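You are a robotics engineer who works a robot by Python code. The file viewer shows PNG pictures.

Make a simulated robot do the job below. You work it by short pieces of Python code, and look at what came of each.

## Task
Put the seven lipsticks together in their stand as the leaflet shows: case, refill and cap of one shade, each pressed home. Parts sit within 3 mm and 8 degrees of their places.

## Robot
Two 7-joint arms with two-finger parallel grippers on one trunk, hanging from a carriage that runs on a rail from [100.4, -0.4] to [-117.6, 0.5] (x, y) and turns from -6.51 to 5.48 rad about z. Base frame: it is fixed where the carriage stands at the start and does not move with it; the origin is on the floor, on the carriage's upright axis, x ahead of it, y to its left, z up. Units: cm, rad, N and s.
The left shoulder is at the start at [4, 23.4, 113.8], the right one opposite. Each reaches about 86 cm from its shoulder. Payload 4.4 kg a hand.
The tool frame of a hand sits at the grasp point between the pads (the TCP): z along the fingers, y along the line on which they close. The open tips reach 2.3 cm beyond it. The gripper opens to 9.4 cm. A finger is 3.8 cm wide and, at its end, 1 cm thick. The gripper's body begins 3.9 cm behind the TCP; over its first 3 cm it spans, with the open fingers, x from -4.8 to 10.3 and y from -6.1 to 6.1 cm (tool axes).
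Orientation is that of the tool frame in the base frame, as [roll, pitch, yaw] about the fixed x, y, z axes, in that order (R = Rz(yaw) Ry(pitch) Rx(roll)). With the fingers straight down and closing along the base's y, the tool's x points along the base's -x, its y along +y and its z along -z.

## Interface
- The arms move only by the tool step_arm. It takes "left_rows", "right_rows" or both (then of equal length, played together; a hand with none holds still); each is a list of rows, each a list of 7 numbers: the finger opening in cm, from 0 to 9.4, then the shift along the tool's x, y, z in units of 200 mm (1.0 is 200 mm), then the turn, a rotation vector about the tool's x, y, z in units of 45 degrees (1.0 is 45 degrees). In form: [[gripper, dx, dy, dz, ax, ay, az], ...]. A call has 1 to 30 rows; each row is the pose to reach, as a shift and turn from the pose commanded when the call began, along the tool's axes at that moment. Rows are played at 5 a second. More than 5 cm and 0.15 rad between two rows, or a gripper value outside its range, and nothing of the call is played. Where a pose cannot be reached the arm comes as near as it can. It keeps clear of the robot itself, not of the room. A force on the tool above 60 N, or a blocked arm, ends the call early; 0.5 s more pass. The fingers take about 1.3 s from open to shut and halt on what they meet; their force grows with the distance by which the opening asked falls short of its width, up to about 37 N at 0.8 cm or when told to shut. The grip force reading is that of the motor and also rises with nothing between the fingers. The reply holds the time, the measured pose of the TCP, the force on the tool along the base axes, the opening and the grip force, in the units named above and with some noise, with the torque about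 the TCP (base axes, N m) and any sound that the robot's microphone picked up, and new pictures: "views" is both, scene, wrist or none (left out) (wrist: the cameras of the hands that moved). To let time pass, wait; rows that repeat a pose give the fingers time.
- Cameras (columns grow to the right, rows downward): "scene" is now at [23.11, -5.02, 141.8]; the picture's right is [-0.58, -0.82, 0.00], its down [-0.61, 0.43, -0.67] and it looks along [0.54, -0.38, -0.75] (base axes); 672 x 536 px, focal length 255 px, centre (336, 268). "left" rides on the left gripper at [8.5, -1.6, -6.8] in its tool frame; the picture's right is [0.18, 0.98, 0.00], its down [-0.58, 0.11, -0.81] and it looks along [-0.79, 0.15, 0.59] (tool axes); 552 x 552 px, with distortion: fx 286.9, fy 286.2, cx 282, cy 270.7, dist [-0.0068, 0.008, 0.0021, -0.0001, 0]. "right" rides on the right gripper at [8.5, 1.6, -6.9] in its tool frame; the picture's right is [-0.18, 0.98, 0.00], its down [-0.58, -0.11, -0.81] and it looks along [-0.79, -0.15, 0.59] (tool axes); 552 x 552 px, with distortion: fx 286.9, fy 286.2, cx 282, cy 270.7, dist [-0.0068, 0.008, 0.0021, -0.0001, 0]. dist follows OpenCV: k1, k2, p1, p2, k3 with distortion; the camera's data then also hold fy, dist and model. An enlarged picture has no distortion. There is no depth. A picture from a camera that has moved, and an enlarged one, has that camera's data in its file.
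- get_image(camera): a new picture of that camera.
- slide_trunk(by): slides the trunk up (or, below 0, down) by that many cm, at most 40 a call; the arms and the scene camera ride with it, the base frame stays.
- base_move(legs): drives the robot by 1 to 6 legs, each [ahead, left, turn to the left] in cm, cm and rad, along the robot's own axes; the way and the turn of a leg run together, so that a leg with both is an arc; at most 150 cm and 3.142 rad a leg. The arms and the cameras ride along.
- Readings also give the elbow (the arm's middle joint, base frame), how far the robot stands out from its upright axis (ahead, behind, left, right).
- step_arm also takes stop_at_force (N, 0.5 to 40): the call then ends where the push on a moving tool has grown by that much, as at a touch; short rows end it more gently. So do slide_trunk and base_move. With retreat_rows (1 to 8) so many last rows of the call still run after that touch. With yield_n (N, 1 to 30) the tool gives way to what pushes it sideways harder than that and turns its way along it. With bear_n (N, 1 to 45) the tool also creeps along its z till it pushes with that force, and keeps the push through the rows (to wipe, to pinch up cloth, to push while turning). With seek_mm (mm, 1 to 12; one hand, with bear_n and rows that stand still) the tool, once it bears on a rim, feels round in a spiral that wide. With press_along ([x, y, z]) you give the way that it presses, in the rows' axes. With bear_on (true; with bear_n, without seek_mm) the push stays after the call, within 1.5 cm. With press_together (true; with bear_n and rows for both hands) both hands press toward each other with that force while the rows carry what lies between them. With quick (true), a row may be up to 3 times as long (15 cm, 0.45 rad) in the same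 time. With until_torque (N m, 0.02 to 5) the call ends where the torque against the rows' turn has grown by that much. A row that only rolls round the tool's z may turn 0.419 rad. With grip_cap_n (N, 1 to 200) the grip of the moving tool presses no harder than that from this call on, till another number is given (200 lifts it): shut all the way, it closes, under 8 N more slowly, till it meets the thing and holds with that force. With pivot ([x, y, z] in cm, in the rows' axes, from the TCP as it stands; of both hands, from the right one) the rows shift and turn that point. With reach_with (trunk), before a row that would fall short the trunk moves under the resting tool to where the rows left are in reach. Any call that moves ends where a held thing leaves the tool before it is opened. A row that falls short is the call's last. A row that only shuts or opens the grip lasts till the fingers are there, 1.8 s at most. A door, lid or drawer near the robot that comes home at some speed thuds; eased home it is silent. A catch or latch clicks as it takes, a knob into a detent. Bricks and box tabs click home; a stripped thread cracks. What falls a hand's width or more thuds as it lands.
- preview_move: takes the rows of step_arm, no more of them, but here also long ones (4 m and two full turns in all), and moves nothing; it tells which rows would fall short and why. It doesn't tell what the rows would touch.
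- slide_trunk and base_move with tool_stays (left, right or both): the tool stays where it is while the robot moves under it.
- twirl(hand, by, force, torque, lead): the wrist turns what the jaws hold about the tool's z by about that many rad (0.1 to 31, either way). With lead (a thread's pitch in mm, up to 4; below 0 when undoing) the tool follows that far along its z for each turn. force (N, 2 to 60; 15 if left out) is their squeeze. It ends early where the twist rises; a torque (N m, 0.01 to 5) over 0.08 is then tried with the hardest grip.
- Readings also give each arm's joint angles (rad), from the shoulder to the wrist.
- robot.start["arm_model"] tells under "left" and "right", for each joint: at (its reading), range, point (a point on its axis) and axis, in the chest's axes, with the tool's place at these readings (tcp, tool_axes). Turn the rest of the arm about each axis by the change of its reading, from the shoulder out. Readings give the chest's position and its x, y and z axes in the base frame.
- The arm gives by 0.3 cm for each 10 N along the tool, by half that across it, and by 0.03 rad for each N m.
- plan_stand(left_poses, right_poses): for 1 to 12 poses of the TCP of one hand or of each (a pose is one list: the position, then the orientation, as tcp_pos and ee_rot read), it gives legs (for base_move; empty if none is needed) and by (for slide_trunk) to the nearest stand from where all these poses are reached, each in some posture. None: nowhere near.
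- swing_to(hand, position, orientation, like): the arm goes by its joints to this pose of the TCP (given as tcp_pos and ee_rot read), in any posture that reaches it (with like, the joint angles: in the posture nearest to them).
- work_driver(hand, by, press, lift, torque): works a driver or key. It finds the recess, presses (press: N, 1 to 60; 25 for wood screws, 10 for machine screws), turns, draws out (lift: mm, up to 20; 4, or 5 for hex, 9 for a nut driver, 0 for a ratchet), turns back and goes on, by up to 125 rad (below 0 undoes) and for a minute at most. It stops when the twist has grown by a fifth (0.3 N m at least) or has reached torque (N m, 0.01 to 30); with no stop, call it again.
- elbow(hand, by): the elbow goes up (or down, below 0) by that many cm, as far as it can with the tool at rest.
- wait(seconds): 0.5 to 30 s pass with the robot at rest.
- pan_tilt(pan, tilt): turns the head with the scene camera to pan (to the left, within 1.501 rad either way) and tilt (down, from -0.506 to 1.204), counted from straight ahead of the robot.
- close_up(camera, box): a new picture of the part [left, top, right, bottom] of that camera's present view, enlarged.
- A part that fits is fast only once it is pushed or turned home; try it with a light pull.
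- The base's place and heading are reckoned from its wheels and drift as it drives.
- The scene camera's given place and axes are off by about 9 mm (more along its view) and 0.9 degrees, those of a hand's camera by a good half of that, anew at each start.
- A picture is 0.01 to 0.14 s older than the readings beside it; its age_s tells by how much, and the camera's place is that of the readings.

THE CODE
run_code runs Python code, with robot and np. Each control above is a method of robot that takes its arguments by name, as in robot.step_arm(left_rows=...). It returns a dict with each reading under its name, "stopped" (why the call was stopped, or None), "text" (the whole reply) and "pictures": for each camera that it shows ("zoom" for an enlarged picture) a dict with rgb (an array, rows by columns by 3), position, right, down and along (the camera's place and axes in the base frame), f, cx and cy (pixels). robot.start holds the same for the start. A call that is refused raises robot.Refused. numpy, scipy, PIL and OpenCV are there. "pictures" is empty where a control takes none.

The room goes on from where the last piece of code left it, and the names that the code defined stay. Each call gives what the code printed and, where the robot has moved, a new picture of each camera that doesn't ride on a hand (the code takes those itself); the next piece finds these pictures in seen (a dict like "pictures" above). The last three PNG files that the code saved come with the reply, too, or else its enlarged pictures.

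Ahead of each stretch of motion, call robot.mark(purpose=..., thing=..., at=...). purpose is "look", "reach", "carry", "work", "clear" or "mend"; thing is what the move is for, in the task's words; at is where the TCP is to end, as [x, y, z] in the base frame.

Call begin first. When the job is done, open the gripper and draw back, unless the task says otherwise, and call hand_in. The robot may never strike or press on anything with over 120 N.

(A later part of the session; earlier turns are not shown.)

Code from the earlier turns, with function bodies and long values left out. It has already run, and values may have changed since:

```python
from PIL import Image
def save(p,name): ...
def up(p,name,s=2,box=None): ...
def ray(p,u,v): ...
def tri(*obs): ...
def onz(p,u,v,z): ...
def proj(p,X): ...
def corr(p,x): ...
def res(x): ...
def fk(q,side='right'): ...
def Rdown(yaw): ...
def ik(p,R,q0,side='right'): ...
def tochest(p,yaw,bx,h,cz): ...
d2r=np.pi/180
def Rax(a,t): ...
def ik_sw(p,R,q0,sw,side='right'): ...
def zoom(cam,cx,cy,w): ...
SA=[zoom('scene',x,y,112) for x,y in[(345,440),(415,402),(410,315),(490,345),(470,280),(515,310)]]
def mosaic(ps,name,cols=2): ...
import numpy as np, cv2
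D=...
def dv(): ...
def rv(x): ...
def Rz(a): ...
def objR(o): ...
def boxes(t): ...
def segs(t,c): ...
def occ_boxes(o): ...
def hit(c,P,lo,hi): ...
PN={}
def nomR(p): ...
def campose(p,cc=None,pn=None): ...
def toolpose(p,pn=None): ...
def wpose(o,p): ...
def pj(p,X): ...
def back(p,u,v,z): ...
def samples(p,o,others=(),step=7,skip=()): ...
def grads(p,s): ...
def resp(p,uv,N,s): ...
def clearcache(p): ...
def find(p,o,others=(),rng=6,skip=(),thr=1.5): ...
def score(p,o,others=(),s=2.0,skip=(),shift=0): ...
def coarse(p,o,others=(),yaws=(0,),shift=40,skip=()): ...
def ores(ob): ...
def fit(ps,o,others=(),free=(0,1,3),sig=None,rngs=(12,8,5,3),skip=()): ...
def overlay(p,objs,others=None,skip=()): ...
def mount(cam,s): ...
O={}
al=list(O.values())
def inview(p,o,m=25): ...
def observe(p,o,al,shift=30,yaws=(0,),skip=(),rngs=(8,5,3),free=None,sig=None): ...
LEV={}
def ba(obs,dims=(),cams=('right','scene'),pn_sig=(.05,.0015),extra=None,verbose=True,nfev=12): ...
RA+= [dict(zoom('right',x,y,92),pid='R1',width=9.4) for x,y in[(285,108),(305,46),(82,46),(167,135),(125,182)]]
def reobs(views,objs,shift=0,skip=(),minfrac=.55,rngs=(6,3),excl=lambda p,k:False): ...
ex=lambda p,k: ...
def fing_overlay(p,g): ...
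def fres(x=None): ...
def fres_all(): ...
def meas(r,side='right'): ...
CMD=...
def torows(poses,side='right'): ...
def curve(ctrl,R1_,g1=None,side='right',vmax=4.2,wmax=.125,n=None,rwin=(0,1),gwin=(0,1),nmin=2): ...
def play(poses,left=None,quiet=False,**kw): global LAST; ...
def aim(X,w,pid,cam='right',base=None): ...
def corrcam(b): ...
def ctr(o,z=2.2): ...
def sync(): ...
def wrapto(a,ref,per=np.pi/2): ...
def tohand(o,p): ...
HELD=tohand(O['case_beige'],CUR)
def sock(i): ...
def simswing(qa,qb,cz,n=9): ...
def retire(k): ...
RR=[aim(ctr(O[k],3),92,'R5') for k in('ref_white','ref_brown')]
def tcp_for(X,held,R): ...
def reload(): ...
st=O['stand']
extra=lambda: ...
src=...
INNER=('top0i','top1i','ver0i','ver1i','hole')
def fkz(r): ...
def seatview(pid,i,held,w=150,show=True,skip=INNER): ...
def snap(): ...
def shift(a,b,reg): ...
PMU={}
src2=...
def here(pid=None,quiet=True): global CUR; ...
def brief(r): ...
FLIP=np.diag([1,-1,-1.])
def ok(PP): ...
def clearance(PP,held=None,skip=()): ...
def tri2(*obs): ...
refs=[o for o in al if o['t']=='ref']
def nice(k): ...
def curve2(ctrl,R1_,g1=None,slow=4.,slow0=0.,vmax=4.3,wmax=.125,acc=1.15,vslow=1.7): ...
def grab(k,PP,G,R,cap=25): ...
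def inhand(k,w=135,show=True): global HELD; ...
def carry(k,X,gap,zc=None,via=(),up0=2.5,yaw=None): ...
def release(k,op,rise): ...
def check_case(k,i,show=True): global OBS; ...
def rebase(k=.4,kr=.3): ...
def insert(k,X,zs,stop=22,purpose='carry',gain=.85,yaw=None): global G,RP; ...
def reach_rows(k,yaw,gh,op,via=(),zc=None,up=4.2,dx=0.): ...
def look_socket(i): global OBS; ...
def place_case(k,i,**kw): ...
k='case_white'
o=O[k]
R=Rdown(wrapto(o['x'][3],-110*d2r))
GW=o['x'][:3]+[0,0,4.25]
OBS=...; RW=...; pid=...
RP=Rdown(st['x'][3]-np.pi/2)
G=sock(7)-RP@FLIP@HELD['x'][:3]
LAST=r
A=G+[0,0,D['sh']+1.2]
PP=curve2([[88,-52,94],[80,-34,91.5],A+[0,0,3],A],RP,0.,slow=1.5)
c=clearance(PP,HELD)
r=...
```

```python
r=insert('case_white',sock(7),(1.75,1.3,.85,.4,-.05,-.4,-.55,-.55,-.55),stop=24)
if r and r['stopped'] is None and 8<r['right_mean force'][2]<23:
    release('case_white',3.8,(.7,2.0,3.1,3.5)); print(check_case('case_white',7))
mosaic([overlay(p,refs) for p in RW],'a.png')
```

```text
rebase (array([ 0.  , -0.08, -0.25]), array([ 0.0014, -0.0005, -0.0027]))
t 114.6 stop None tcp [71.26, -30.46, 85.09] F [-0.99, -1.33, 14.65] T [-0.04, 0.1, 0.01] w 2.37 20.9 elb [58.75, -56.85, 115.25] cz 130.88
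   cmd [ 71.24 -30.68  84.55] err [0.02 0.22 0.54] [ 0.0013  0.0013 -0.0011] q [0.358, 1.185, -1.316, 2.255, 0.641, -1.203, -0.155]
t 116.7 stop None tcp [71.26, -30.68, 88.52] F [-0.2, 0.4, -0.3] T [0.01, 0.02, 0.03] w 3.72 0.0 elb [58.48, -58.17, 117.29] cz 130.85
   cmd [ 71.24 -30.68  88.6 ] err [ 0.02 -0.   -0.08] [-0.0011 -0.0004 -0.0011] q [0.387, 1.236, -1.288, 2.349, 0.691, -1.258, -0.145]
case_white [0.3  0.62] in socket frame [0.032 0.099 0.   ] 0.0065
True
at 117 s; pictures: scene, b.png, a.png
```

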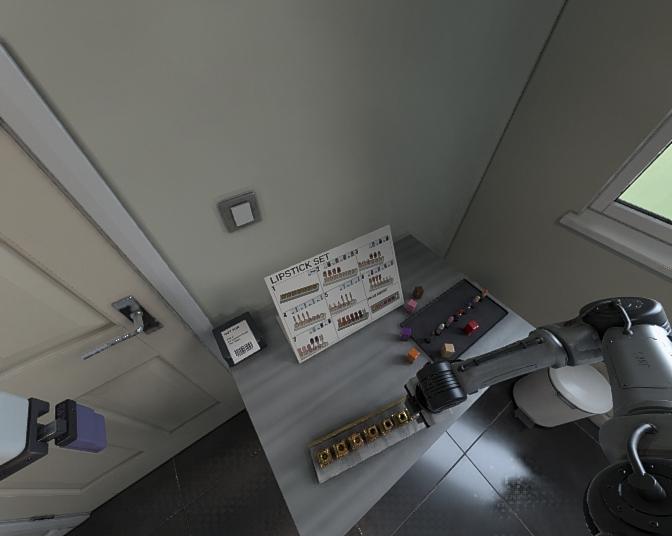

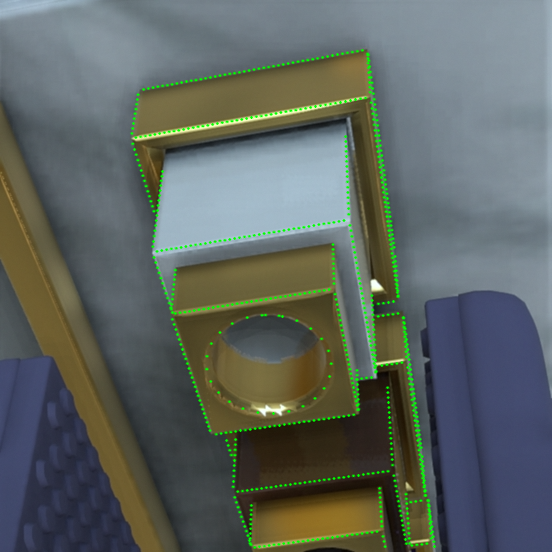

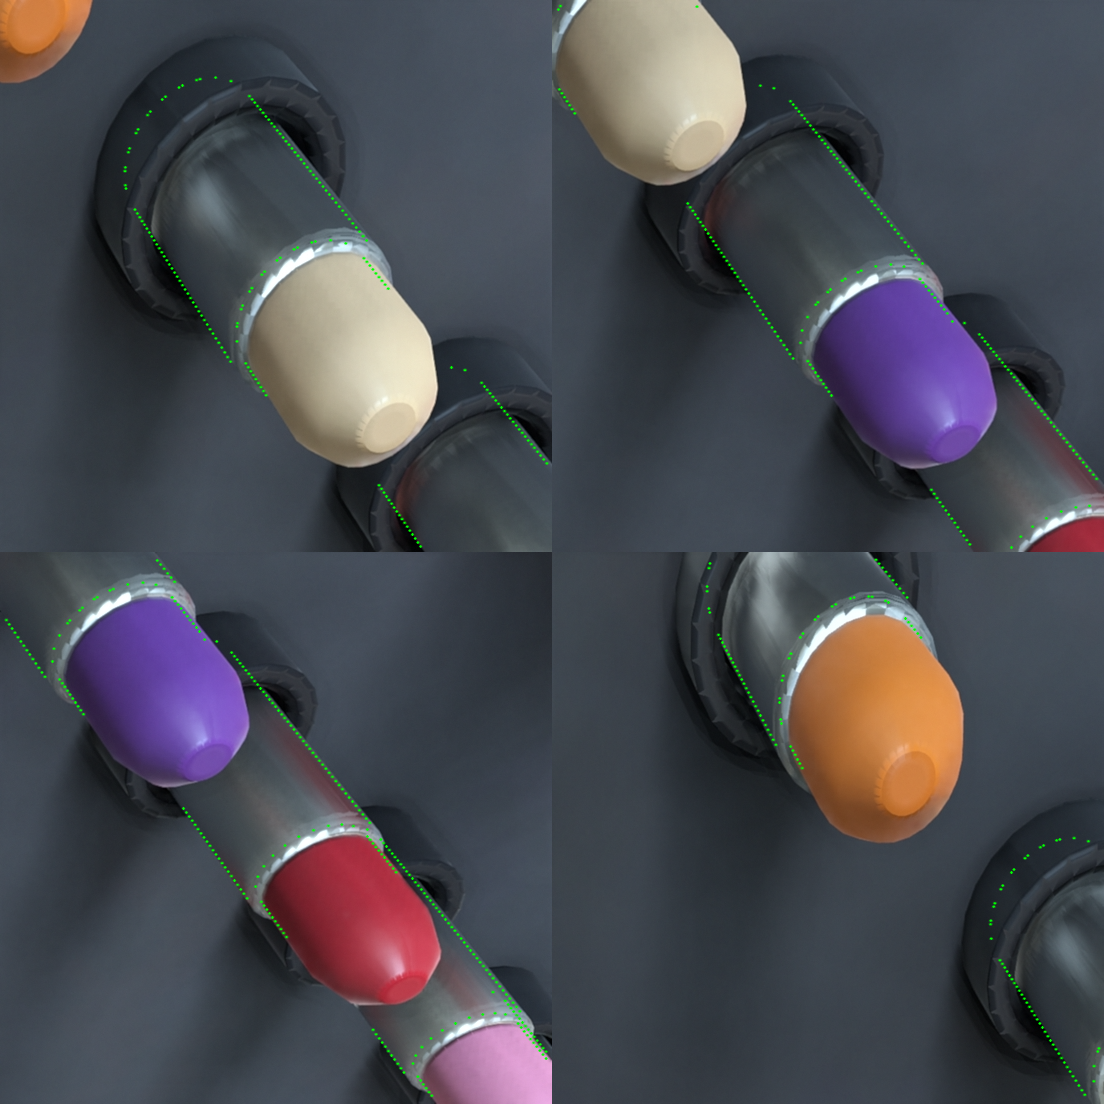

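```python
pw=[b['p'] for b in OBS if b['o']['name']=='case_white' and b['o'] is not O['case_white']][-1]; ow=[b['o'] for b in OBS if b['p'] is pw][0]
for nm,uv in(('floor edge',(272,305)),('neck bottom',(278,375)),('chamfer foot',(280,421))):
    print(nm,[(round(z,1),round(float(np.linalg.norm((back(pw,*uv,ow['x'][2]+z)-ow['x'][:3])[:2])),2)) for z in(np.arange(.6,2.1,.2) if nm[0]=='f' else np.arange(2.6,4,.2))])
tips={'beige':[(RW[0],389,427),(RW[1],699-552,145),(RA[0],156,163),(SA[4],1208-672,173)],
'purple':[(RW[1],959-552,442),(RW[2],207,762-552),(RA[0],366,120),(RA[6],680-552,1091-552),(SA[4],1153-672,214)],
'red':[(RW[2],403,989-552),(RA[6],905-552,1048-552),(SA[4],1094-672,258)],
'orange':[(RW[3],907-552,784-552),(RW[0],35,27),(SA[4],1262-672,134)],
'white':[(RA[5],169,404),(RR[0],281,420),(SA[4],966-672,353)],'brown':[(RA[5],416,351),(RR[1],306,424),(SA[4],901-672,402)]}
for n,ob in tips.items():
    X=tri2(*ob); print(n,X.round(2),[np.round(pj(p,X)-[u,v],0).tolist() for p,u,v in ob]); O['ref_'+n]['x'][:2]=X[:2]
print(LEV)
# leaflet pictures of refills in their cases
S2=robot.get_image(camera='scene')['pictures']['scene']; S2.update(cam='scene',pid='S2')
p=zoom('right',276,276,552)
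a=zoom('scene',310,330,80); b=zoom('scene',355,300,80); mosaic([a,b],'a.png')
```

```text
floor edge [(np.float64(0.6), 1.23), (np.float64(0.8), 1.12), (np.float64(1.0), 1.02), (np.float64(1.2), 0.91), (np.float64(1.4), 0.8), (np.float64(1.6), 0.69), (np.float64(1.8), 0.59), (np.float64(2.0), 0.48)]
neck bottom [(np.float64(2.6), 0.97), (np.float64(2.8), 0.85), (np.float64(3.0), 0.74), (np.float64(3.2), 0.62), (np.float64(3.4), 0.51), (np.float64(3.6), 0.39), (np.float64(3.8), 0.28)]
chamfer foot [(np.float64(2.6), 1.53), (np.float64(2.8), 1.41), (np.float64(3.0), 1.29), (np.float64(3.2), 1.17), (np.float64(3.4), 1.05), (np.float64(3.6), 0.93), (np.float64(3.8), 0.8)]
beige [ 83.04 -73.53  85.45] [[1.0, 0.0], [-1.0, 0.0], [-1.0, -1.0], [-0.0, -0.0]]
purple [ 83.05 -68.94  85.49] [[-2.0, 0.0], [3.0, -1.0], [0.0, -0.0], [0.0, -0.0], [-0.0, -0.0]]
red [ 83.09 -64.3   85.46] [[1.0, -1.0], [-0.0, -1.0], [-0.0, -1.0]]
orange [ 83.02 -78.15  85.46] [[3.0, -0.0], [2.0, -8.0], [-1.0, -1.0]]
white [ 83.21 -55.08  85.35] [[3.0, -2.0], [2.0, -5.0], [0.0, -2.0]]
brown [ 83.15 -50.5   85.42] [[1.0, -1.0], [-0.0, -1.0], [-0.0, -1.0]]
{'table': np.float64(79.13267354637276), 'tray': np.float64(79.5617656640819), 'marble': np.float64(80.88630756542804)}
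at 117 s; pictures: a.png
```

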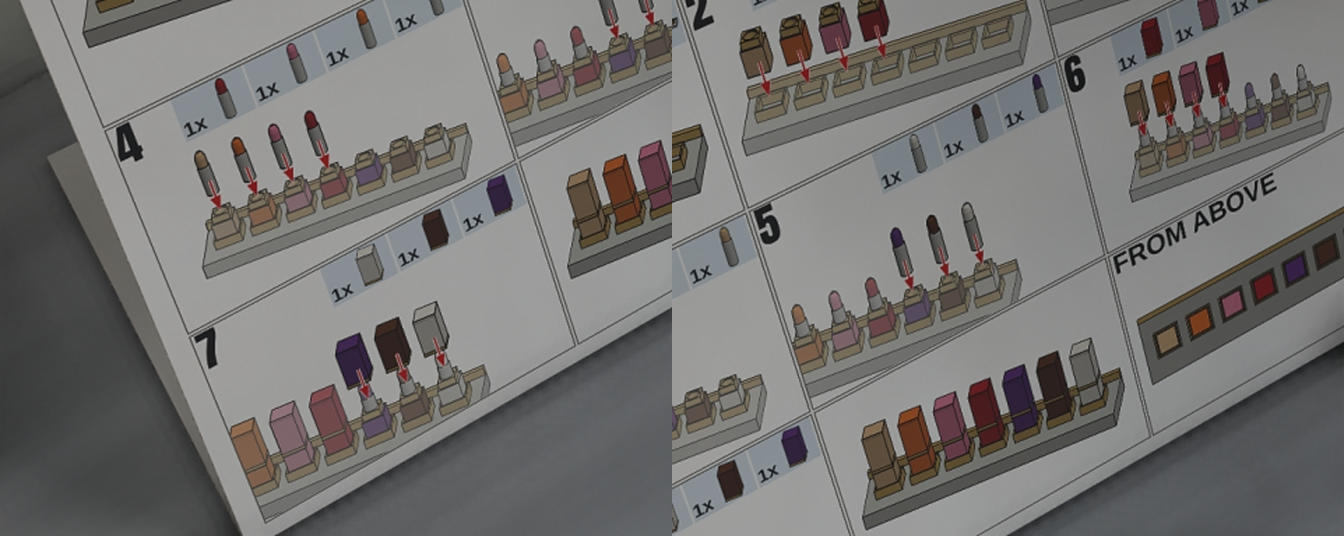

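```python
src=src.replace("circ(E['rs'],Z0,az-1.3,az+1.3,10,'foot')\n    if t=='hold'","circ(E['rs'],Z0,az-1.3,az+1.3,14,'foot'); circ(E['si'],E['ht'],0,2*np.pi,14,'tip')\n    if t=='hold'")
src=src.replace("sil(E['rs'],Z0,E['hs'],'sleeve')","sil(E['rs'],Z0,E['ho'],'low'); sil(E['rs'],E['ho'],E['hs'],'sleeve')")
reload(); D.update(si=.17,ht=5.9,hs=3.95,hb=5.0,rb=.55,rs=.63,ho=1.0)
O['ref_pink']['x'][:2]=[83.12,-59.71]
RSK=('foot','low')
for it in range(3):
    RO=reobs(RW+RR+[RA[0],RA[5],RA[6]],refs,shift=0,skip=RSK,rngs=(8,5,3) if it==0 else (4,3),minfrac=.35)
    m=ba(OBS+RO,dims=('rs','rb','hs','ht','si'),extra=extra,nfev=6,verbose=it==2)
print([(b['o']['name'],b['st']['inl'],b['st']['n'],round(x,2)) for b,x in zip(RO,m[-len(RO):])])
for o in refs: print(o['name'],o['x'][:3].round(2))
mosaic([overlay(p,refs,skip=RSK) for p in(RW[0],RR[1])],'a.png')
```

```text
it 5 n 18450 mad 0.41
right [ 0.3061 -0.0086 -0.9919  0.0037  0.0098 -0.0041] +- [0.0117 0.0507 0.0616 0.0006 0.0007 0.0006]
scene [-0.087   1.1302  0.4671 -0.0168  0.0017 -0.0038] +- [0.0985 0.106  0.0905 0.0015 0.0016 0.0015]
{'rs': np.float64(0.644), 'rb': np.float64(0.553), 'hs': np.float64(3.889), 'ht': np.float64(5.877), 'si': np.float64(0.171)} {'marble': np.float64(80.889), 'table': np.float64(79.143), 'tray': np.float64(79.574)}
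[('ref_beige', 52, 86, 0.39), ('ref_red', 24, 33, 0.22), ('ref_purple', 54, 91, 0.46), ('ref_pink', 41, 51, 0.3), ('ref_red', 47, 85, 0.31), ('ref_orange', 39, 64, 0.52), ('ref_white', 34, 64, 0.25), ('ref_brown', 44, 64, 0.36), ('ref_purple', 36, 53, 0.78), ('ref_beige', 40, 60, 0.9), ('ref_orange', 29, 35, 0.78), ('ref_brown', 34, 46, 0.81), ('ref_white', 33, 50, 0.23), ('ref_red', 36, 54, 0.89), ('ref_purple', 37, 55, 0.81)]
ref_brown [ 83.13 -50.48  79.57]
ref_white [ 83.15 -55.09  79.57]
ref_pink [ 83.1  -59.73  79.57]
ref_red [ 83.08 -64.36  79.57]
ref_purple [ 83.07 -68.94  79.57]
ref_beige [ 83.05 -73.56  79.57]
ref_orange [ 83.03 -78.19  79.57]
at 117 s; pictures: a.png
```

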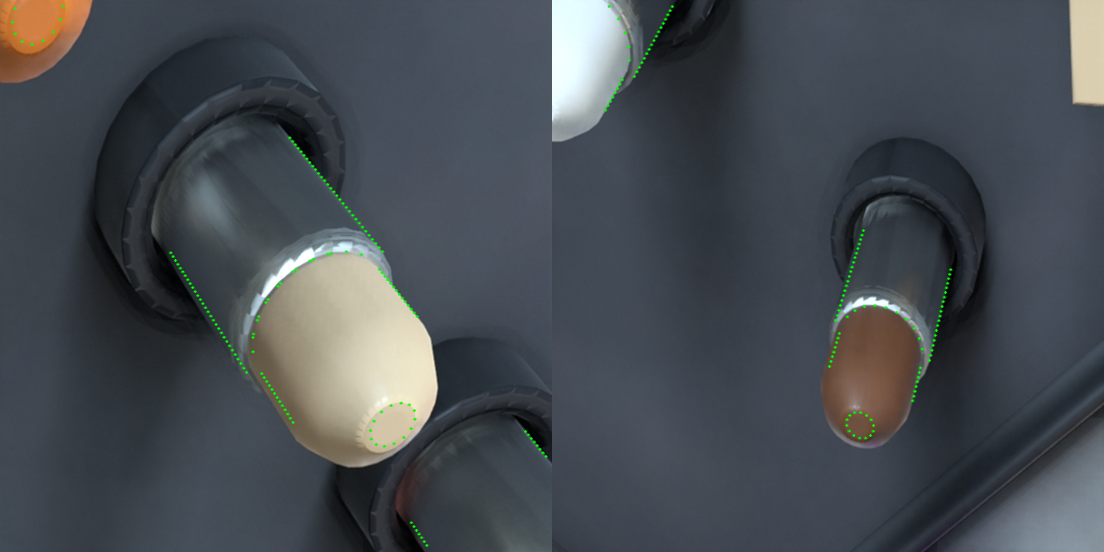

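```python
OBS+=RO
print(rebase())
k='ref_beige'; YR=-97*d2r
PP,G,R=reach_rows(k,YR,5.0,2.7,via=[[81,-40,90.5],[84,-60,91]],zc=90.5,up=3.6)
c=clearance(PP,skip=(k,)); print(len(PP),c)
def look_ref(k,show=True):
    pid=here(); o=O[k]; p=aim(ctr(o,3.2),125,pid)
    ob=observe(p,o,al,30,skip=RSK,rngs=(6,4,3)); q_=dict(o,x=ob['x']); tp,tR=toolpose(CUR); d=tR.T@(q_['x'][:3]-tp)
    print(ob['st'],'vs map',(q_['x']-o['x'])[:3].round(2),'foot in tool frame',d.round(3))
    if show: Image.fromarray(overlay(p,[q_],skip=RSK)).save('a.png')
    return d,ob
if c[0]>.6 and ok(PP):
    robot.mark(purpose='reach',thing=nice(k),at=G.round(2).tolist())
    r=play(PP); d,ob=look_ref(k)
```

```text
(array([0.02, 0.09, 0.03]), array([-0.0011, -0.    , -0.0009]))
17 (1.58, 'tip', 'case_white', 0)
t 120.4 stop None tcp [83.14, -73.49, 84.54] F [0.8, 1.0, -0.4] T [-0.02, -0.01, 0.03] w 2.69 0.1 elb [60.98, -58.1, 119.16] cz 131.01
   cmd [ 83.05 -73.56  84.57] err [ 0.09  0.07 -0.03] [-0.0003 -0.0026  0.001 ] q [0.545, 1.244, -1.136, 0.878, 1.717, -0.96, -1.936]
{'inl': 82, 'n': 101, 'mad': 0.37} vs map [-0.14 -0.4   0.  ] foot in tool frame [0.463 0.221 5.062]
at 120 s; pictures: scene, a.png
```

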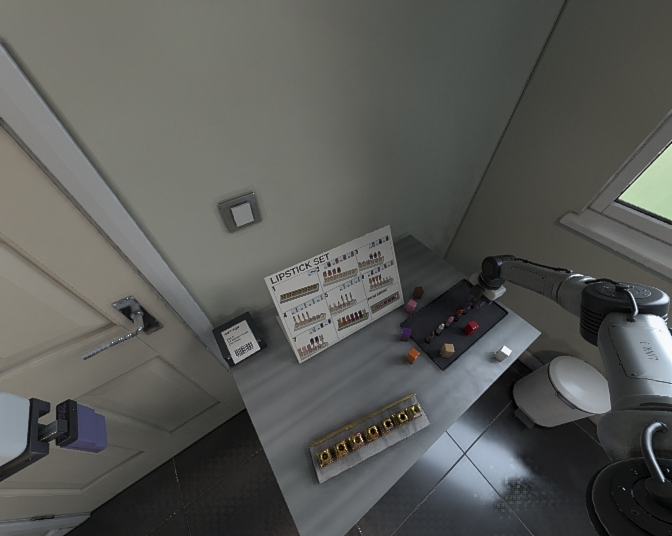

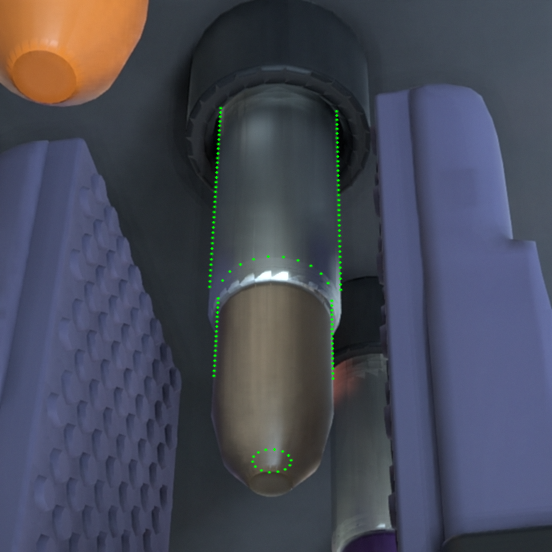

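```python
src2=src2.replace("v=np.sqrt(np.linalg.norm(resp(p,U,N[None],2.0),axis=-1)).mean(1).reshape(A.shape).astype(np.float32)",
 "wt=np.array([1/(tag==g_).sum() for g_ in tag])**(1. if o['t']=='ref' else 0.); wt/=wt.sum(); v=(np.sqrt(np.linalg.norm(resp(p,U,N[None],2.0),axis=-1))@wt).reshape(A.shape).astype(np.float32)")
src2=src2.replace("q=s_['inl']/max(1,s_['n'])*v","q=v if o['t']=='ref' else s_['inl']/max(1,s_['n'])*v")
reload()
p=aim(ctr(O[k],3.2),125,CUR['pid']); o=O[k]
for sk in(RSK,RSK+('tip',)):
    ob=observe(p,o,al,24,skip=sk,rngs=(6,4,3)); tp,tR=toolpose(CUR); print(ob['st'],(ob['x']-o['x'])[:3].round(3),(tR.T@(ob['x'][:3]-tp)).round(3))
Image.fromarray(overlay(p,[dict(o,x=ob['x'])],skip=RSK)).save('a.png')
```

```text
{'inl': 58, 'n': 100, 'mad': 0.53} [-0.058 -0.08   0.   ] [0.139 0.175 5.062]
{'inl': 56, 'n': 86, 'mad': 0.48} [-0.07  -0.124  0.   ] [0.184 0.182 5.062]
at 120 s; pictures: a.png
```

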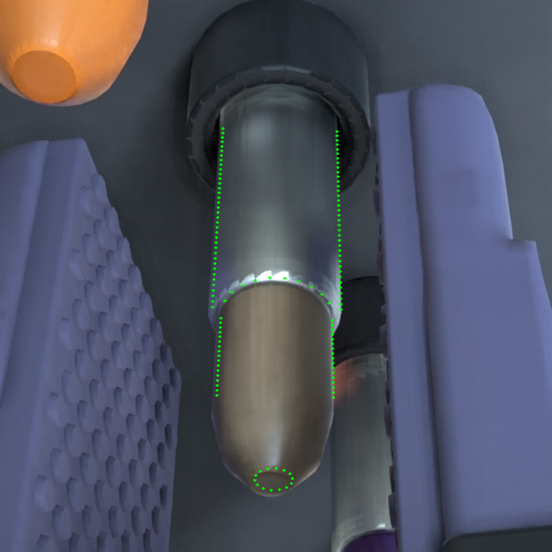

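```python
def close_on(k,d,cap=22):
    global G,R
    p0,R,g=CMD['right']; G=p0+R@np.array([0,.9*d[1],0]); robot.mark(purpose='reach',thing=nice(k),at=G.round(2).tolist())
    return play([(G,R,g-.5),(G,R,0.)],grip_cap_n=cap)
print(rebase())
r=close_on(k,tR.T@(ob['x'][:3]-tp))
pid=here(); HELD=dict(t='ref',name=k+'_held',hand=True,x=np.array([.14,0,-5.06,0,0,0]))
p=aim(ctr(HELD,3.2),125,pid); print(fit([p],HELD,(),(0,1),(1,1),(6,4,3),RSK),HELD['x'].round(3))
Image.fromarray(overlay(p,[HELD],skip=RSK)).save('a.png')
```

```text
(array([0.12, 0.03, 0.06]), array([ 0.0006, -0.0031,  0.0013]))
t 121.7 stop None tcp [82.81, -73.36, 84.58] F [-0.3, 0.0, 0.0] T [0.01, 0.0, -0.03] w 1.19 21.7 elb [60.76, -58.33, 119.3] cz 131.01
   cmd [ 82.93 -73.52  84.6 ] err [-0.12  0.16 -0.02] [-0.0005 -0.0016  0.0006] q [0.536, 1.253, -1.136, 0.894, 1.719, -0.953, -1.929]
{'inl': 35, 'n': 48, 'mad': 0.88} [ 0.184  0.02  -5.06   0.     0.     0.   ]
at 122 s; pictures: scene, a.png
```

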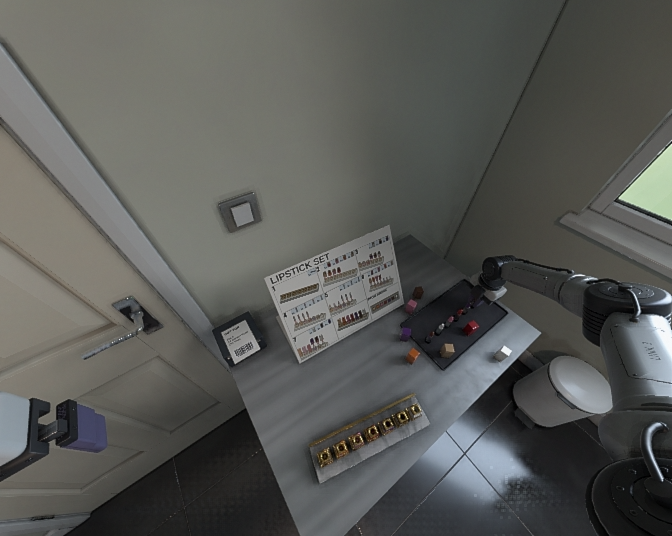

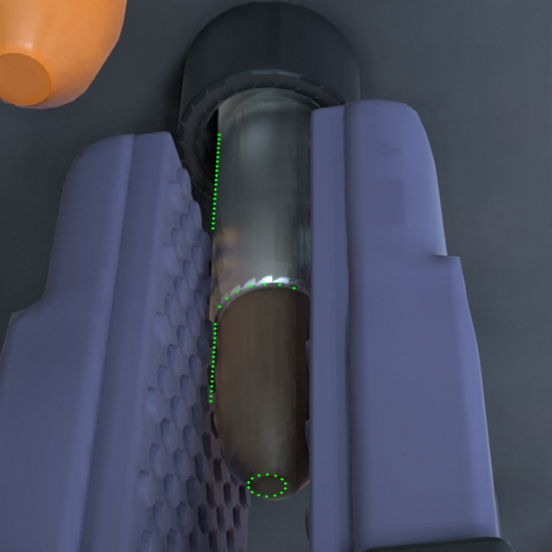

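```python
print(rebase())
p0,R,_=CMD['right']
X=O['case_beige']['x'][:3]+[0,0,1.6]
robot.mark(purpose='carry',thing='beige refill',at=(X+[0,0,5.06]).round(2).tolist())
r=play([(p0+[0,0,z],R,0.) for z in(.4,.9,1.4,1.9)],stop_at_force=5)
retire(k)
pid=here(); p=aim(ctr(HELD,2.6),140,pid); pb=aim(ctr(HELD,.6),92,pid)
H2=dict(HELD,x=np.array([.14,0,-5.06,0,0,0]))
mosaic([overlay(p,[H2]),pb],'a.png')
```

```text
(array([-0.03,  0.07,  0.04]), array([ 0.0003, -0.0016,  0.001 ]))
t 123.0 stop None tcp [83.03, -73.44, 86.56] F [-0.2, -0.6, 0.2] T [0.0, 0.0, -0.03] w 1.19 21.7 elb [59.72, -59.1, 120.75] cz 131.01
   cmd [ 82.92 -73.5   86.51] err [0.11 0.06 0.05] [-0.0006 -0.0012  0.0003] q [0.541, 1.299, -1.129, 0.962, 1.709, -0.97, -1.894]
at 123 s; pictures: scene, a.png
```

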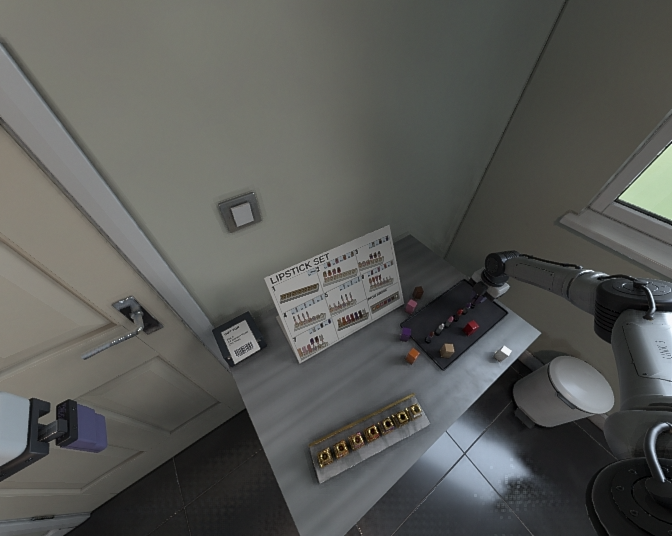

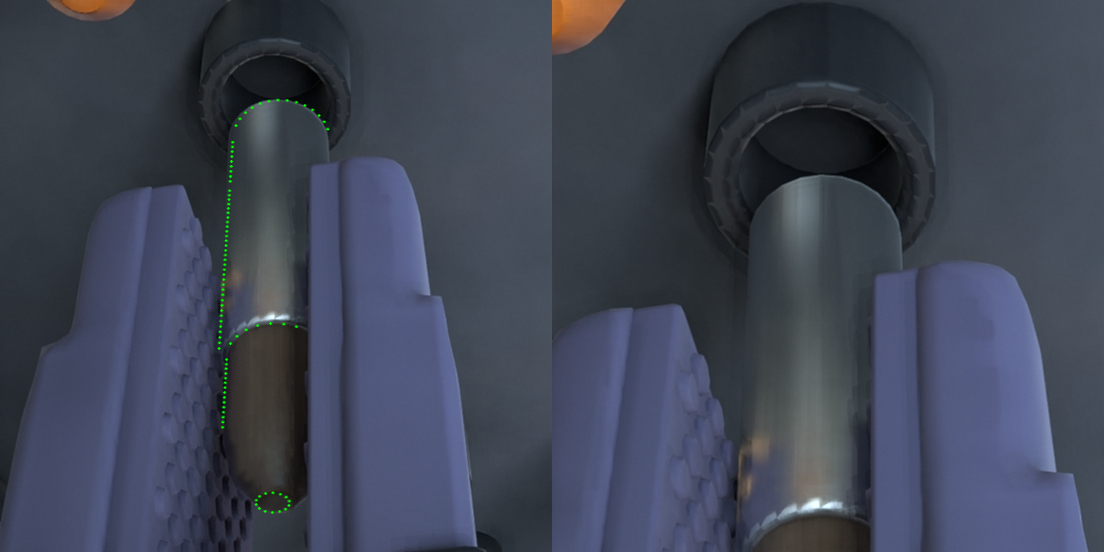

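```python
def fit_held_ref(pid,show=False):
    p=aim(ctr(HELD,2.6),140,pid); pb=aim(ctr(HELD,1.0),92,pid); x0=HELD['x'].copy()
    s_=fit([p,pb],HELD,(),(0,1,4,5),(1,1,.02,.02),(7,4,3),('bullet',))
    ob=find(pb,HELD,(),3); f=ob['tag']=='foot'
    print('held',HELD['x'].round(3),s_,'moved',(HELD['x']-x0)[[0,1,5]].round(3),'foot pts',f.sum(),np.round(np.median(abs(ob['off'][f])),2) if f.any() else None)
    return p,pb
HELD['x'][:]=[.14,0,-5.06,0,0,0]; _=fit_held_ref(pid)
def look_case(ck,kind='ref'):
    "measure the case in the stand and the held part in the same view"
    global OBS
    pid=here(); o=O[ck]; i=ORDER.index(ck[5:])+1
    if kind=='ref': p,pb=fit_held_ref(pid)
    V=[aim(o['x'][:3]+[0,0,3.6],105,pid)]+([aim(sock(i+1)+[0,0,2.5],150,pid)] if i<7 else [aim(sock(7)+[0,-.8,1.],120,pid)])
    for v in V: v['held']=[dict(HELD,x=HELD['x'].copy())]
    objs=[o]+([O['case_'+ORDER[i]]] if i<7 else [])
    new=reobs(V,objs,shift=30,rngs=(6,4,3),minfrac=.5,skip=INNER)+reobs(V,[st],shift=30,rngs=(6,4,3),minfrac=.5)
    print([(b['o']['name'],b['st']['inl'],b['st']['n'],(b['x']-b['o']['x'])[:3].round(2).tolist()) for b in new])
    OBS+=new; m=ba(OBS,extra=extra,verbose=False,nfev=5); dp=PN[pid]-PMU[pid]; print('mad',np.round(m[-len(new):],2),'PN',dp.round(3))
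    # the case as this view alone shows it
    q_=dict(o,x=o['x'].copy()); s_=fit(V[:1],q_,[a for a in al if a is not o],(0,1,3),(1,1,.05),(4,3),INNER)
    q2=dict(o,x=o['x'].copy()); s2=fit(V[:1],q2,[a for a in al if a is not o],(0,1,3),(1,1,.05),(4,3),('hole',))
    foot=objR(st).T@(wpose(HELD,CUR)[0]-q_['x'][:3]); print('case now-map',(q_['x']-o['x'])[:4].round(3),s_,(q2['x']-o['x'])[:2].round(3),s2,'foot in case frame',foot.round(3))
    mosaic([overlay(V[0],[q_,HELD]),V[0]],'a.png')
    return q_['x'][:3].copy(),(s_['inl']>.7*s_['n'] and abs(dp[:3]).max()<.18 and abs(foot[:2]).max()<.35 and abs(q_['x']-o['x'])[:2].max()<.1)
ORDER=['beige','orange','pink','red','purple','brown','white']
print(rebase())
if carry(k,X,2.37+.8,zc=92.3,via=[[80,-42,92.3]],up0=4.0): XC,good=look_case('case_beige'); print(good)
```

```text
held [ 1.57e-01  5.30e-02 -5.06e+00  0.00e+00  1.20e-02 -2.00e-03] {'inl': 80, 'n': 106, 'mad': 0.41} moved [ 0.017  0.053 -0.002] foot pts 14 0.56
(array([0.07, 0.06, 0.03]), array([ 0.0003, -0.0012,  0.0012]))
rows 22 clearance (0.8, 'load', 'case_beige', 21)
t 127.9 stop None tcp [76.89, -5.91, 90.66] F [-0.6, 0.7, -0.2] T [-0.05, 0.01, -0.01] w 1.19 21.6 elb [72.2, -38.01, 102.33] cz 130.61
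   cmd [76.81 -5.89 90.72] err [ 0.08 -0.02 -0.06] [0.0011 0.0004 0.0009] q [0.599, 0.469, -1.353, 2.161, 0.703, -1.78, 0.14]
held [ 1.57e-01  4.30e-02 -5.06e+00  0.00e+00  1.00e-02 -1.00e-03] {'inl': 92, 'n': 109, 'mad': 0.31} moved [ 0.001 -0.009  0.002] foot pts 14 0.68
[('case_beige', 85, 91, [0.02, -0.08, -0.04]), ('case_orange', 108, 109, [-0.01, -0.16, 0.06]), ('stand', 99, 103, [0.02, -0.08, 0.03]), ('stand', 220, 264, [0.1, -0.08, -0.03])]
mad [0.28 0.63 0.35 0.49] PN [-0.033  0.069  0.014  0.     0.    -0.001]
case now-map [-0.007 -0.017  0.    -0.001] {'inl': 87, 'n': 93, 'mad': 0.29} [0.01  0.023] {'inl': 160, 'n': 222, 'mad': 0.74} foot in case frame [0.008 0.078 4.713]
True
at 128 s; pictures: scene, a.png
```

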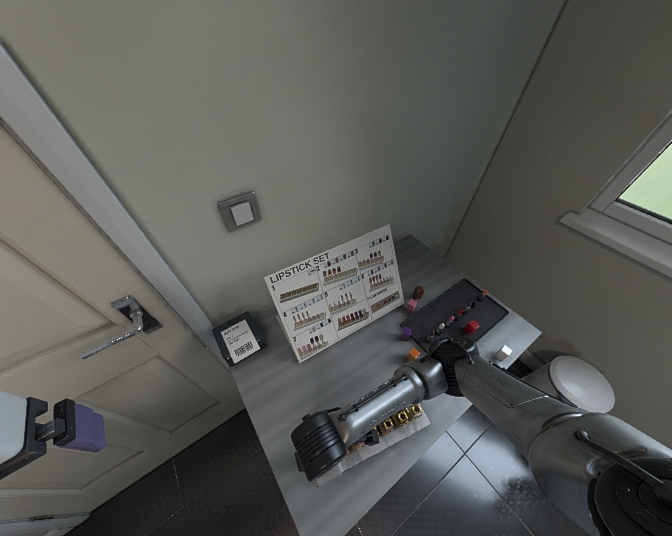

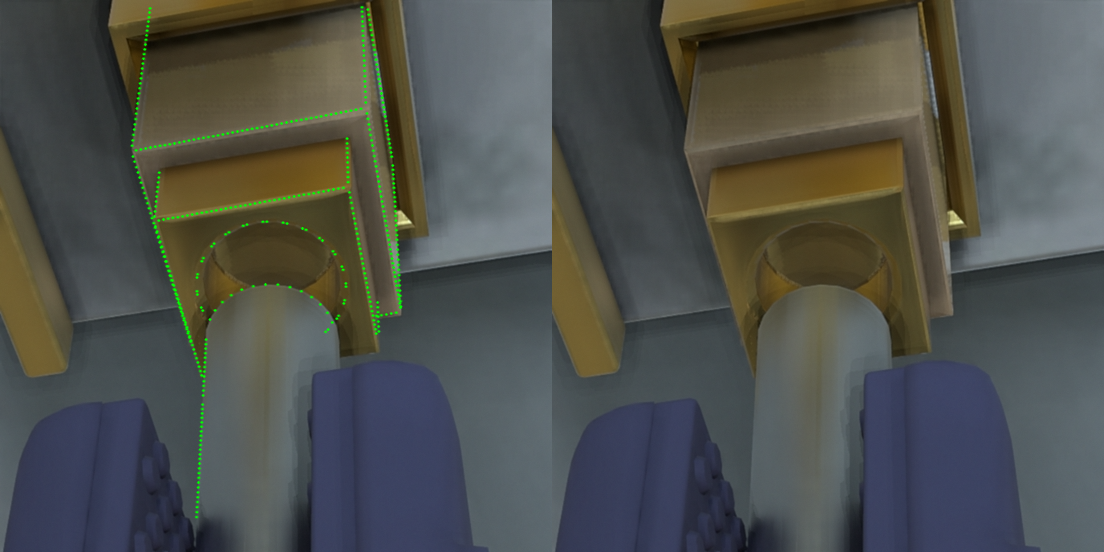

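```python
X=XC+[0.008,0.02,1.6]
r=insert(k,X,(2.8,2.5,2.2,1.9,1.5,1.1,.75,.45,.25,.25,.25),stop=5)
pid=here(); p=aim(XC+[0,0,4.2],130,pid); Image.fromarray(overlay(p,[O['case_beige'],HELD],skip=('foot','low'))).save('a.png')
```

```text
rebase (array([ 0.02,  0.04, -0.06]), array([-0.    ,  0.0009,  0.001 ]))
t 130.2 stop None tcp [76.76, -6.01, 87.74] F [-0.7, -0.01, 1.38] T [-0.01, 0.05, -0.05] w 1.19 21.8 elb [71.56, -37.94, 101.75] cz 130.61
   cmd [76.81 -5.91 87.8 ] err [-0.05 -0.1  -0.06] [0.0015 0.0023 0.0009] q [0.574, 0.476, -1.377, 2.101, 0.661, -1.714, 0.108]
at 130 s; pictures: scene, a.png
```

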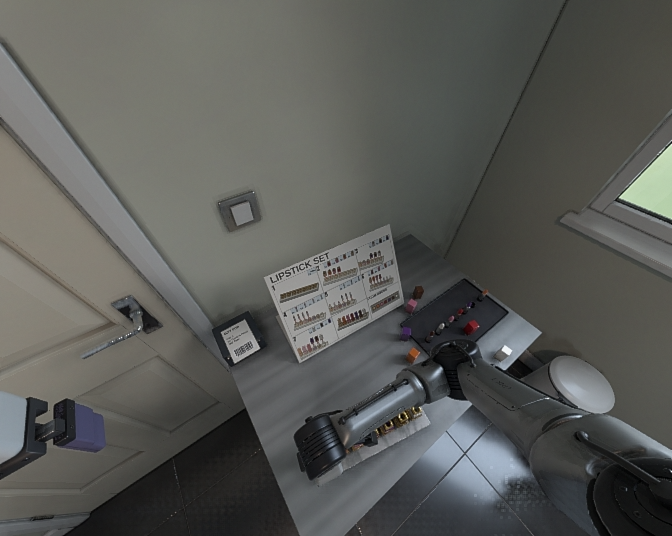

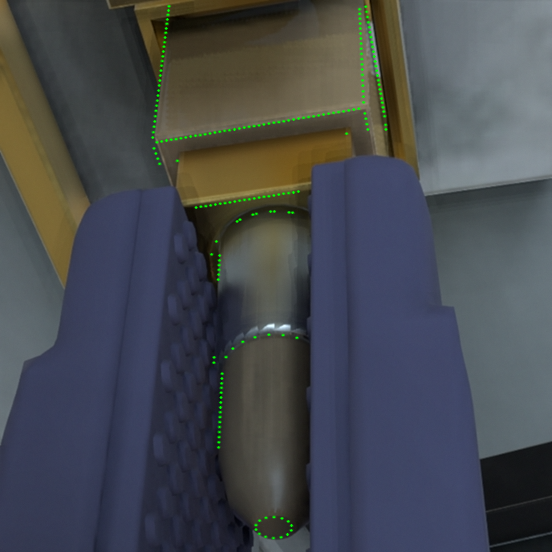

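```python
BOX=[215,150,325,260]
J0=snap()
robot.mark(purpose='work',thing=nice(k),at=G.round(2).tolist())
r=play([(G+[0,0,z],RP,0.) for z in(0,-.25,-.5,-.5,-.5,-.5)])
J1=snap(); pid=here(); p=aim(XC+[0,0,4.2],130,pid); mosaic([J0,J1,overlay(p,[O['case_beige'],HELD],skip=('foot','low'))],'a.png',3)
```

```text
t 131.5 stop None tcp [76.8, -5.94, 87.63] F [-3.1, -1.94, 16.84] T [-0.05, 0.12, -0.04] w 1.19 21.1 elb [71.09, -38.04, 102.0] cz 130.61
   > heard: snap
   cmd [76.81 -5.91 87.05] err [-0.01 -0.03  0.58] [0.0006 0.0025 0.0009] q [0.572, 0.475, -1.377, 2.096, 0.66, -1.71, 0.106]
at 132 s; pictures: scene, a.png
```

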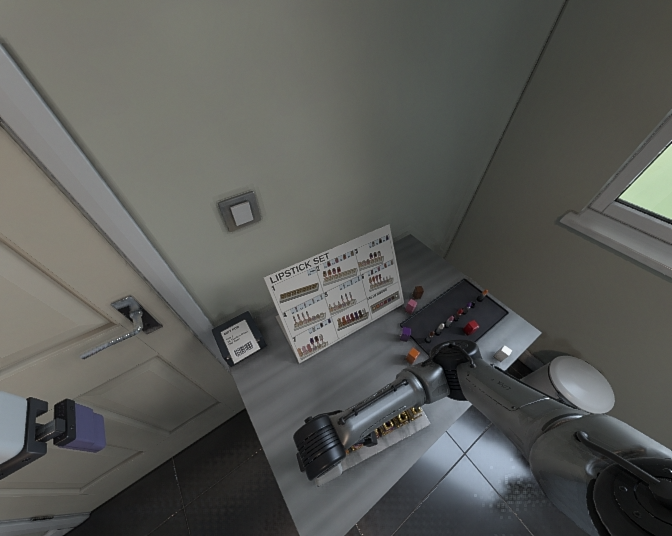

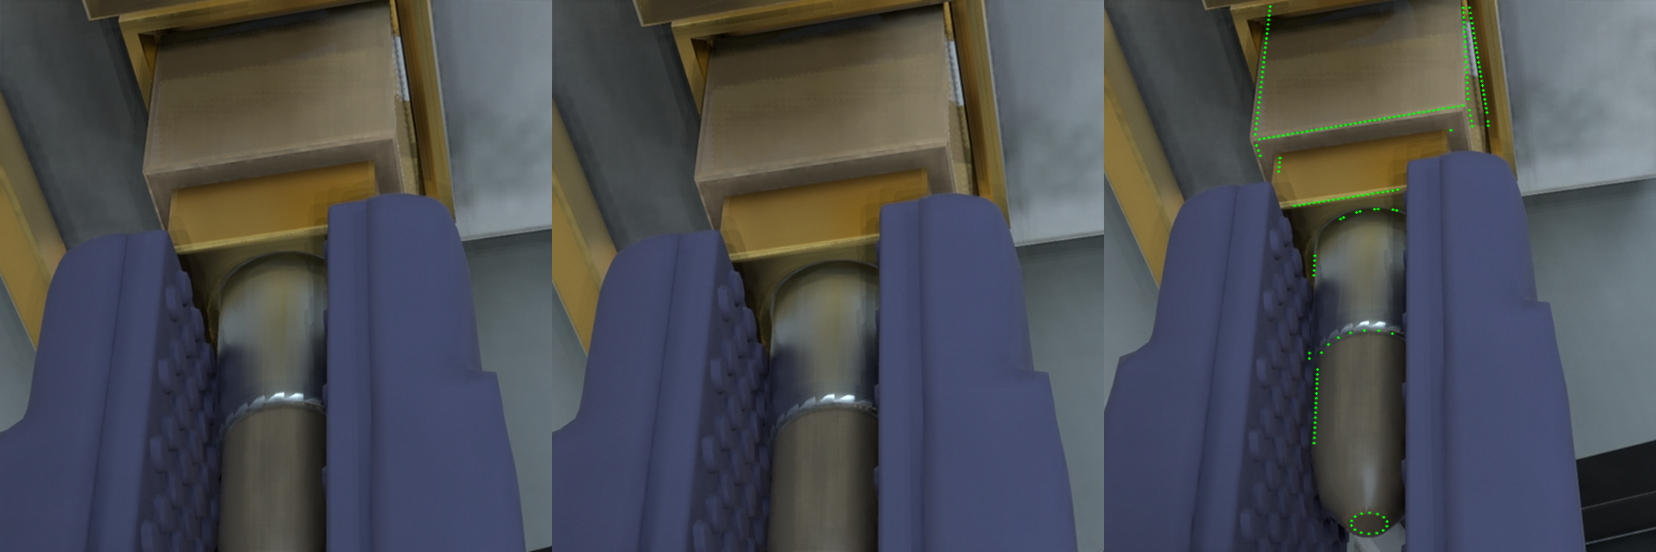

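```python
r=play([(G+[0,0,z],RP,0.) for z in(0,.45,.45,.45)])
J2=snap()
print('case vs fingers',shift(J1,J2,(150,140,380,215)),'socket vs fingers',shift(J1,J2,(40,130,110,230)) , 'marble edge',shift(J1,J2,(470,200,540,280)))
mosaic([J1,J2],'a.png')
```

```text
t 132.4 stop None tcp [76.78, -5.93, 88.05] F [0.14, -0.17, 0.12] T [-0.01, 0.01, -0.01] w 1.19 21.3 elb [71.46, -37.98, 101.89] cz 130.6
   cmd [76.81 -5.91 88.  ] err [-0.03 -0.02  0.05] [0.0006 0.0025 0.0009] q [0.574, 0.476, -1.375, 2.105, 0.663, -1.719, 0.11]
case vs fingers (np.float64(-0.1), np.float64(0.1)) socket vs fingers (np.float64(1.0), np.float64(-20.1)) marble edge (np.float64(-5.4), np.float64(-14.1))
at 132 s; pictures: scene, a.png
```

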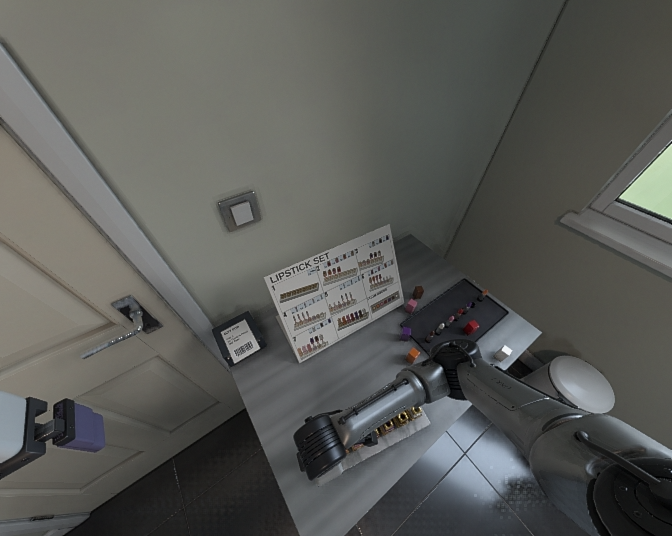

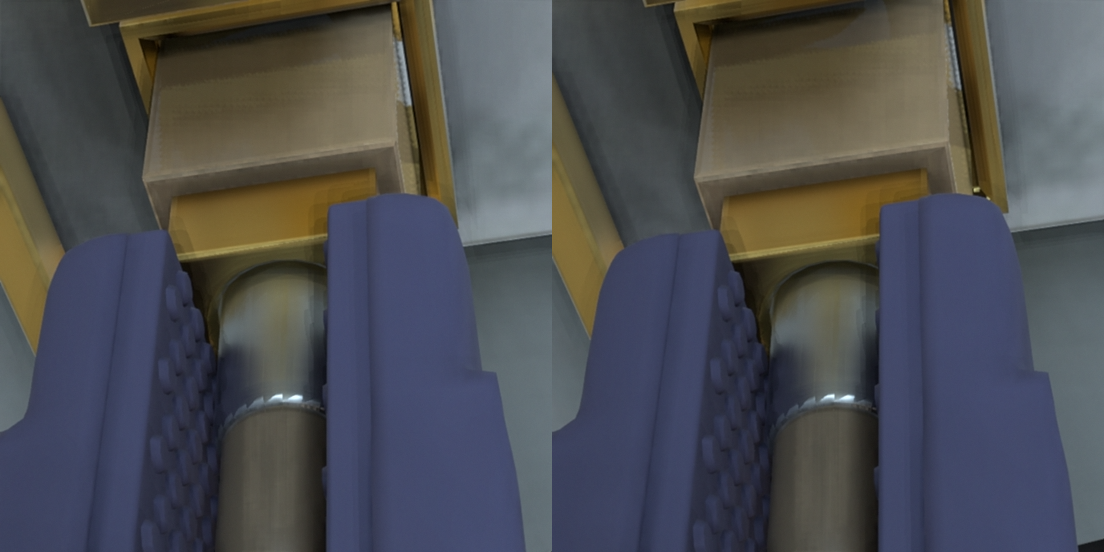

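```python
SEAT=1.7
def release(k,op,rise,z0=.02):
    robot.mark(purpose='clear',thing=nice(k),at=(G+[0,0,rise[-1]]).round(2).tolist())
    return play([(G+[0,0,z0],RP,0.),(G+[0,0,z0],RP,0.),(G+[0,0,z0],RP,op)]+[(G+[0,0,z],RP,op) for z in rise],quiet=True)
def check_ref(n):
    global OBS
    pid=here(); c=O['case_'+n]; i=ORDER.index(n)+1
    # the case may have shifted within the socket's play: it gets a new entry
    old=c; c=retire('case_'+n); c['lev']='marble'; al.append(c)
    o=O['ref_'+n]; o['x'][:]=np.r_[c['x'][:3]+[0,0,SEAT],0,0,0]; al.append(o)
    V=[aim(c['x'][:3]+[0,0,3.6],150,pid)]+([aim(sock(i+1)+[0,0,2.],150,pid)] if i<7 else [])
    new=reobs(V[:1],[c],shift=24,rngs=(6,4,3),minfrac=.4,skip=INNER)+reobs(V,[st],shift=24,rngs=(6,4,3),minfrac=.4)
    OBS+=new; m=ba(OBS,extra=extra,verbose=False,nfev=5); o['x'][:2]=c['x'][:2]
    q_=dict(o,x=o['x'].copy()); s_=fit(V[:1],q_,[c],(0,2),(.05,1),(9,5,3),('foot','low'))
    off=objR(st).T@(c['x'][:3]-sock(i)); print(n,np.round(m[-len(new):],2),'case in socket',off.round(3),'refill foot height',(q_['x'][2]-c['x'][2]).round(3),s_)
    Image.fromarray(overlay(V[0],[c,o,st],skip=('foot','low'))).save('b.png'); return abs(off).max()<.2
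release(k,2.7,(.8,2.2,3.4,3.9),z0=.08); brief(LAST); good=check_ref('beige')
def reach_ref(n,via):
    global G,R,PP
    k='ref_'+n; print(rebase())
    PP,G,R=reach_rows(k,YR,5.0,2.7,via=via,zc=90.5,up=3.6); c=clearance(PP,skip=(k,)); print(len(PP),c)
    if c[0]<.6 or not ok(PP): return None
    robot.mark(purpose='reach',thing=nice(k),at=G.round(2).tolist())
    if play(PP)['stopped']: return None
    pid=here(); o=O[k]; p=aim(ctr(o,3.2),125,pid)
    ob=observe(p,o,al,24,skip=RSK,rngs=(6,4,3)); q_=dict(o,x=ob['x']); tp,tR=toolpose(CUR); d=tR.T@(q_['x'][:3]-tp)
    print(ob['st'],'vs map',(q_['x']-o['x'])[:3].round(2),'foot in tool frame',d.round(3))
    Image.fromarray(overlay(p,[q_],skip=RSK)).save('a.png'); return d
if good: d=reach_ref('orange',[[79,-38,91.5],[84,-62,91]])
```

```text
t 134.5 stop None tcp [76.82, -5.95, 91.48] F [0.5, -0.4, 0.0] T [0.02, 0.0, 0.0] w 2.7 0.0 elb [72.69, -38.15, 102.91] cz 130.79
beige [0.42 0.42 0.31] case in socket [0.05  0.087 0.   ] refill foot height 1.695 {'inl': 35, 'n': 56, 'mad': 0.53}
(array([-0.  , -0.1 ,  0.11]), array([0.0003, 0.0005, 0.0021]))
24 (0.74, 'tip', 'ref_beige', 1)
t 139.7 stop None tcp [82.94, -78.14, 84.63] F [0.2, -0.5, 0.2] T [0.04, 0.0, 0.03] w 2.7 0.1 elb [64.39, -56.14, 116.24] cz 130.91
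   cmd [ 83.03 -78.19  84.57] err [-0.09  0.05  0.06] [-0.0003 -0.0026 -0.003 ] q [0.625, 1.108, -1.073, 0.489, 1.738, -1.061, -2.213]
{'inl': 59, 'n': 100, 'mad': 0.39} vs map [-0.06 -0.04  0.  ] foot in tool frame [ 0.102 -0.066  5.095]
at 140 s; pictures: scene, b.png, a.png
```

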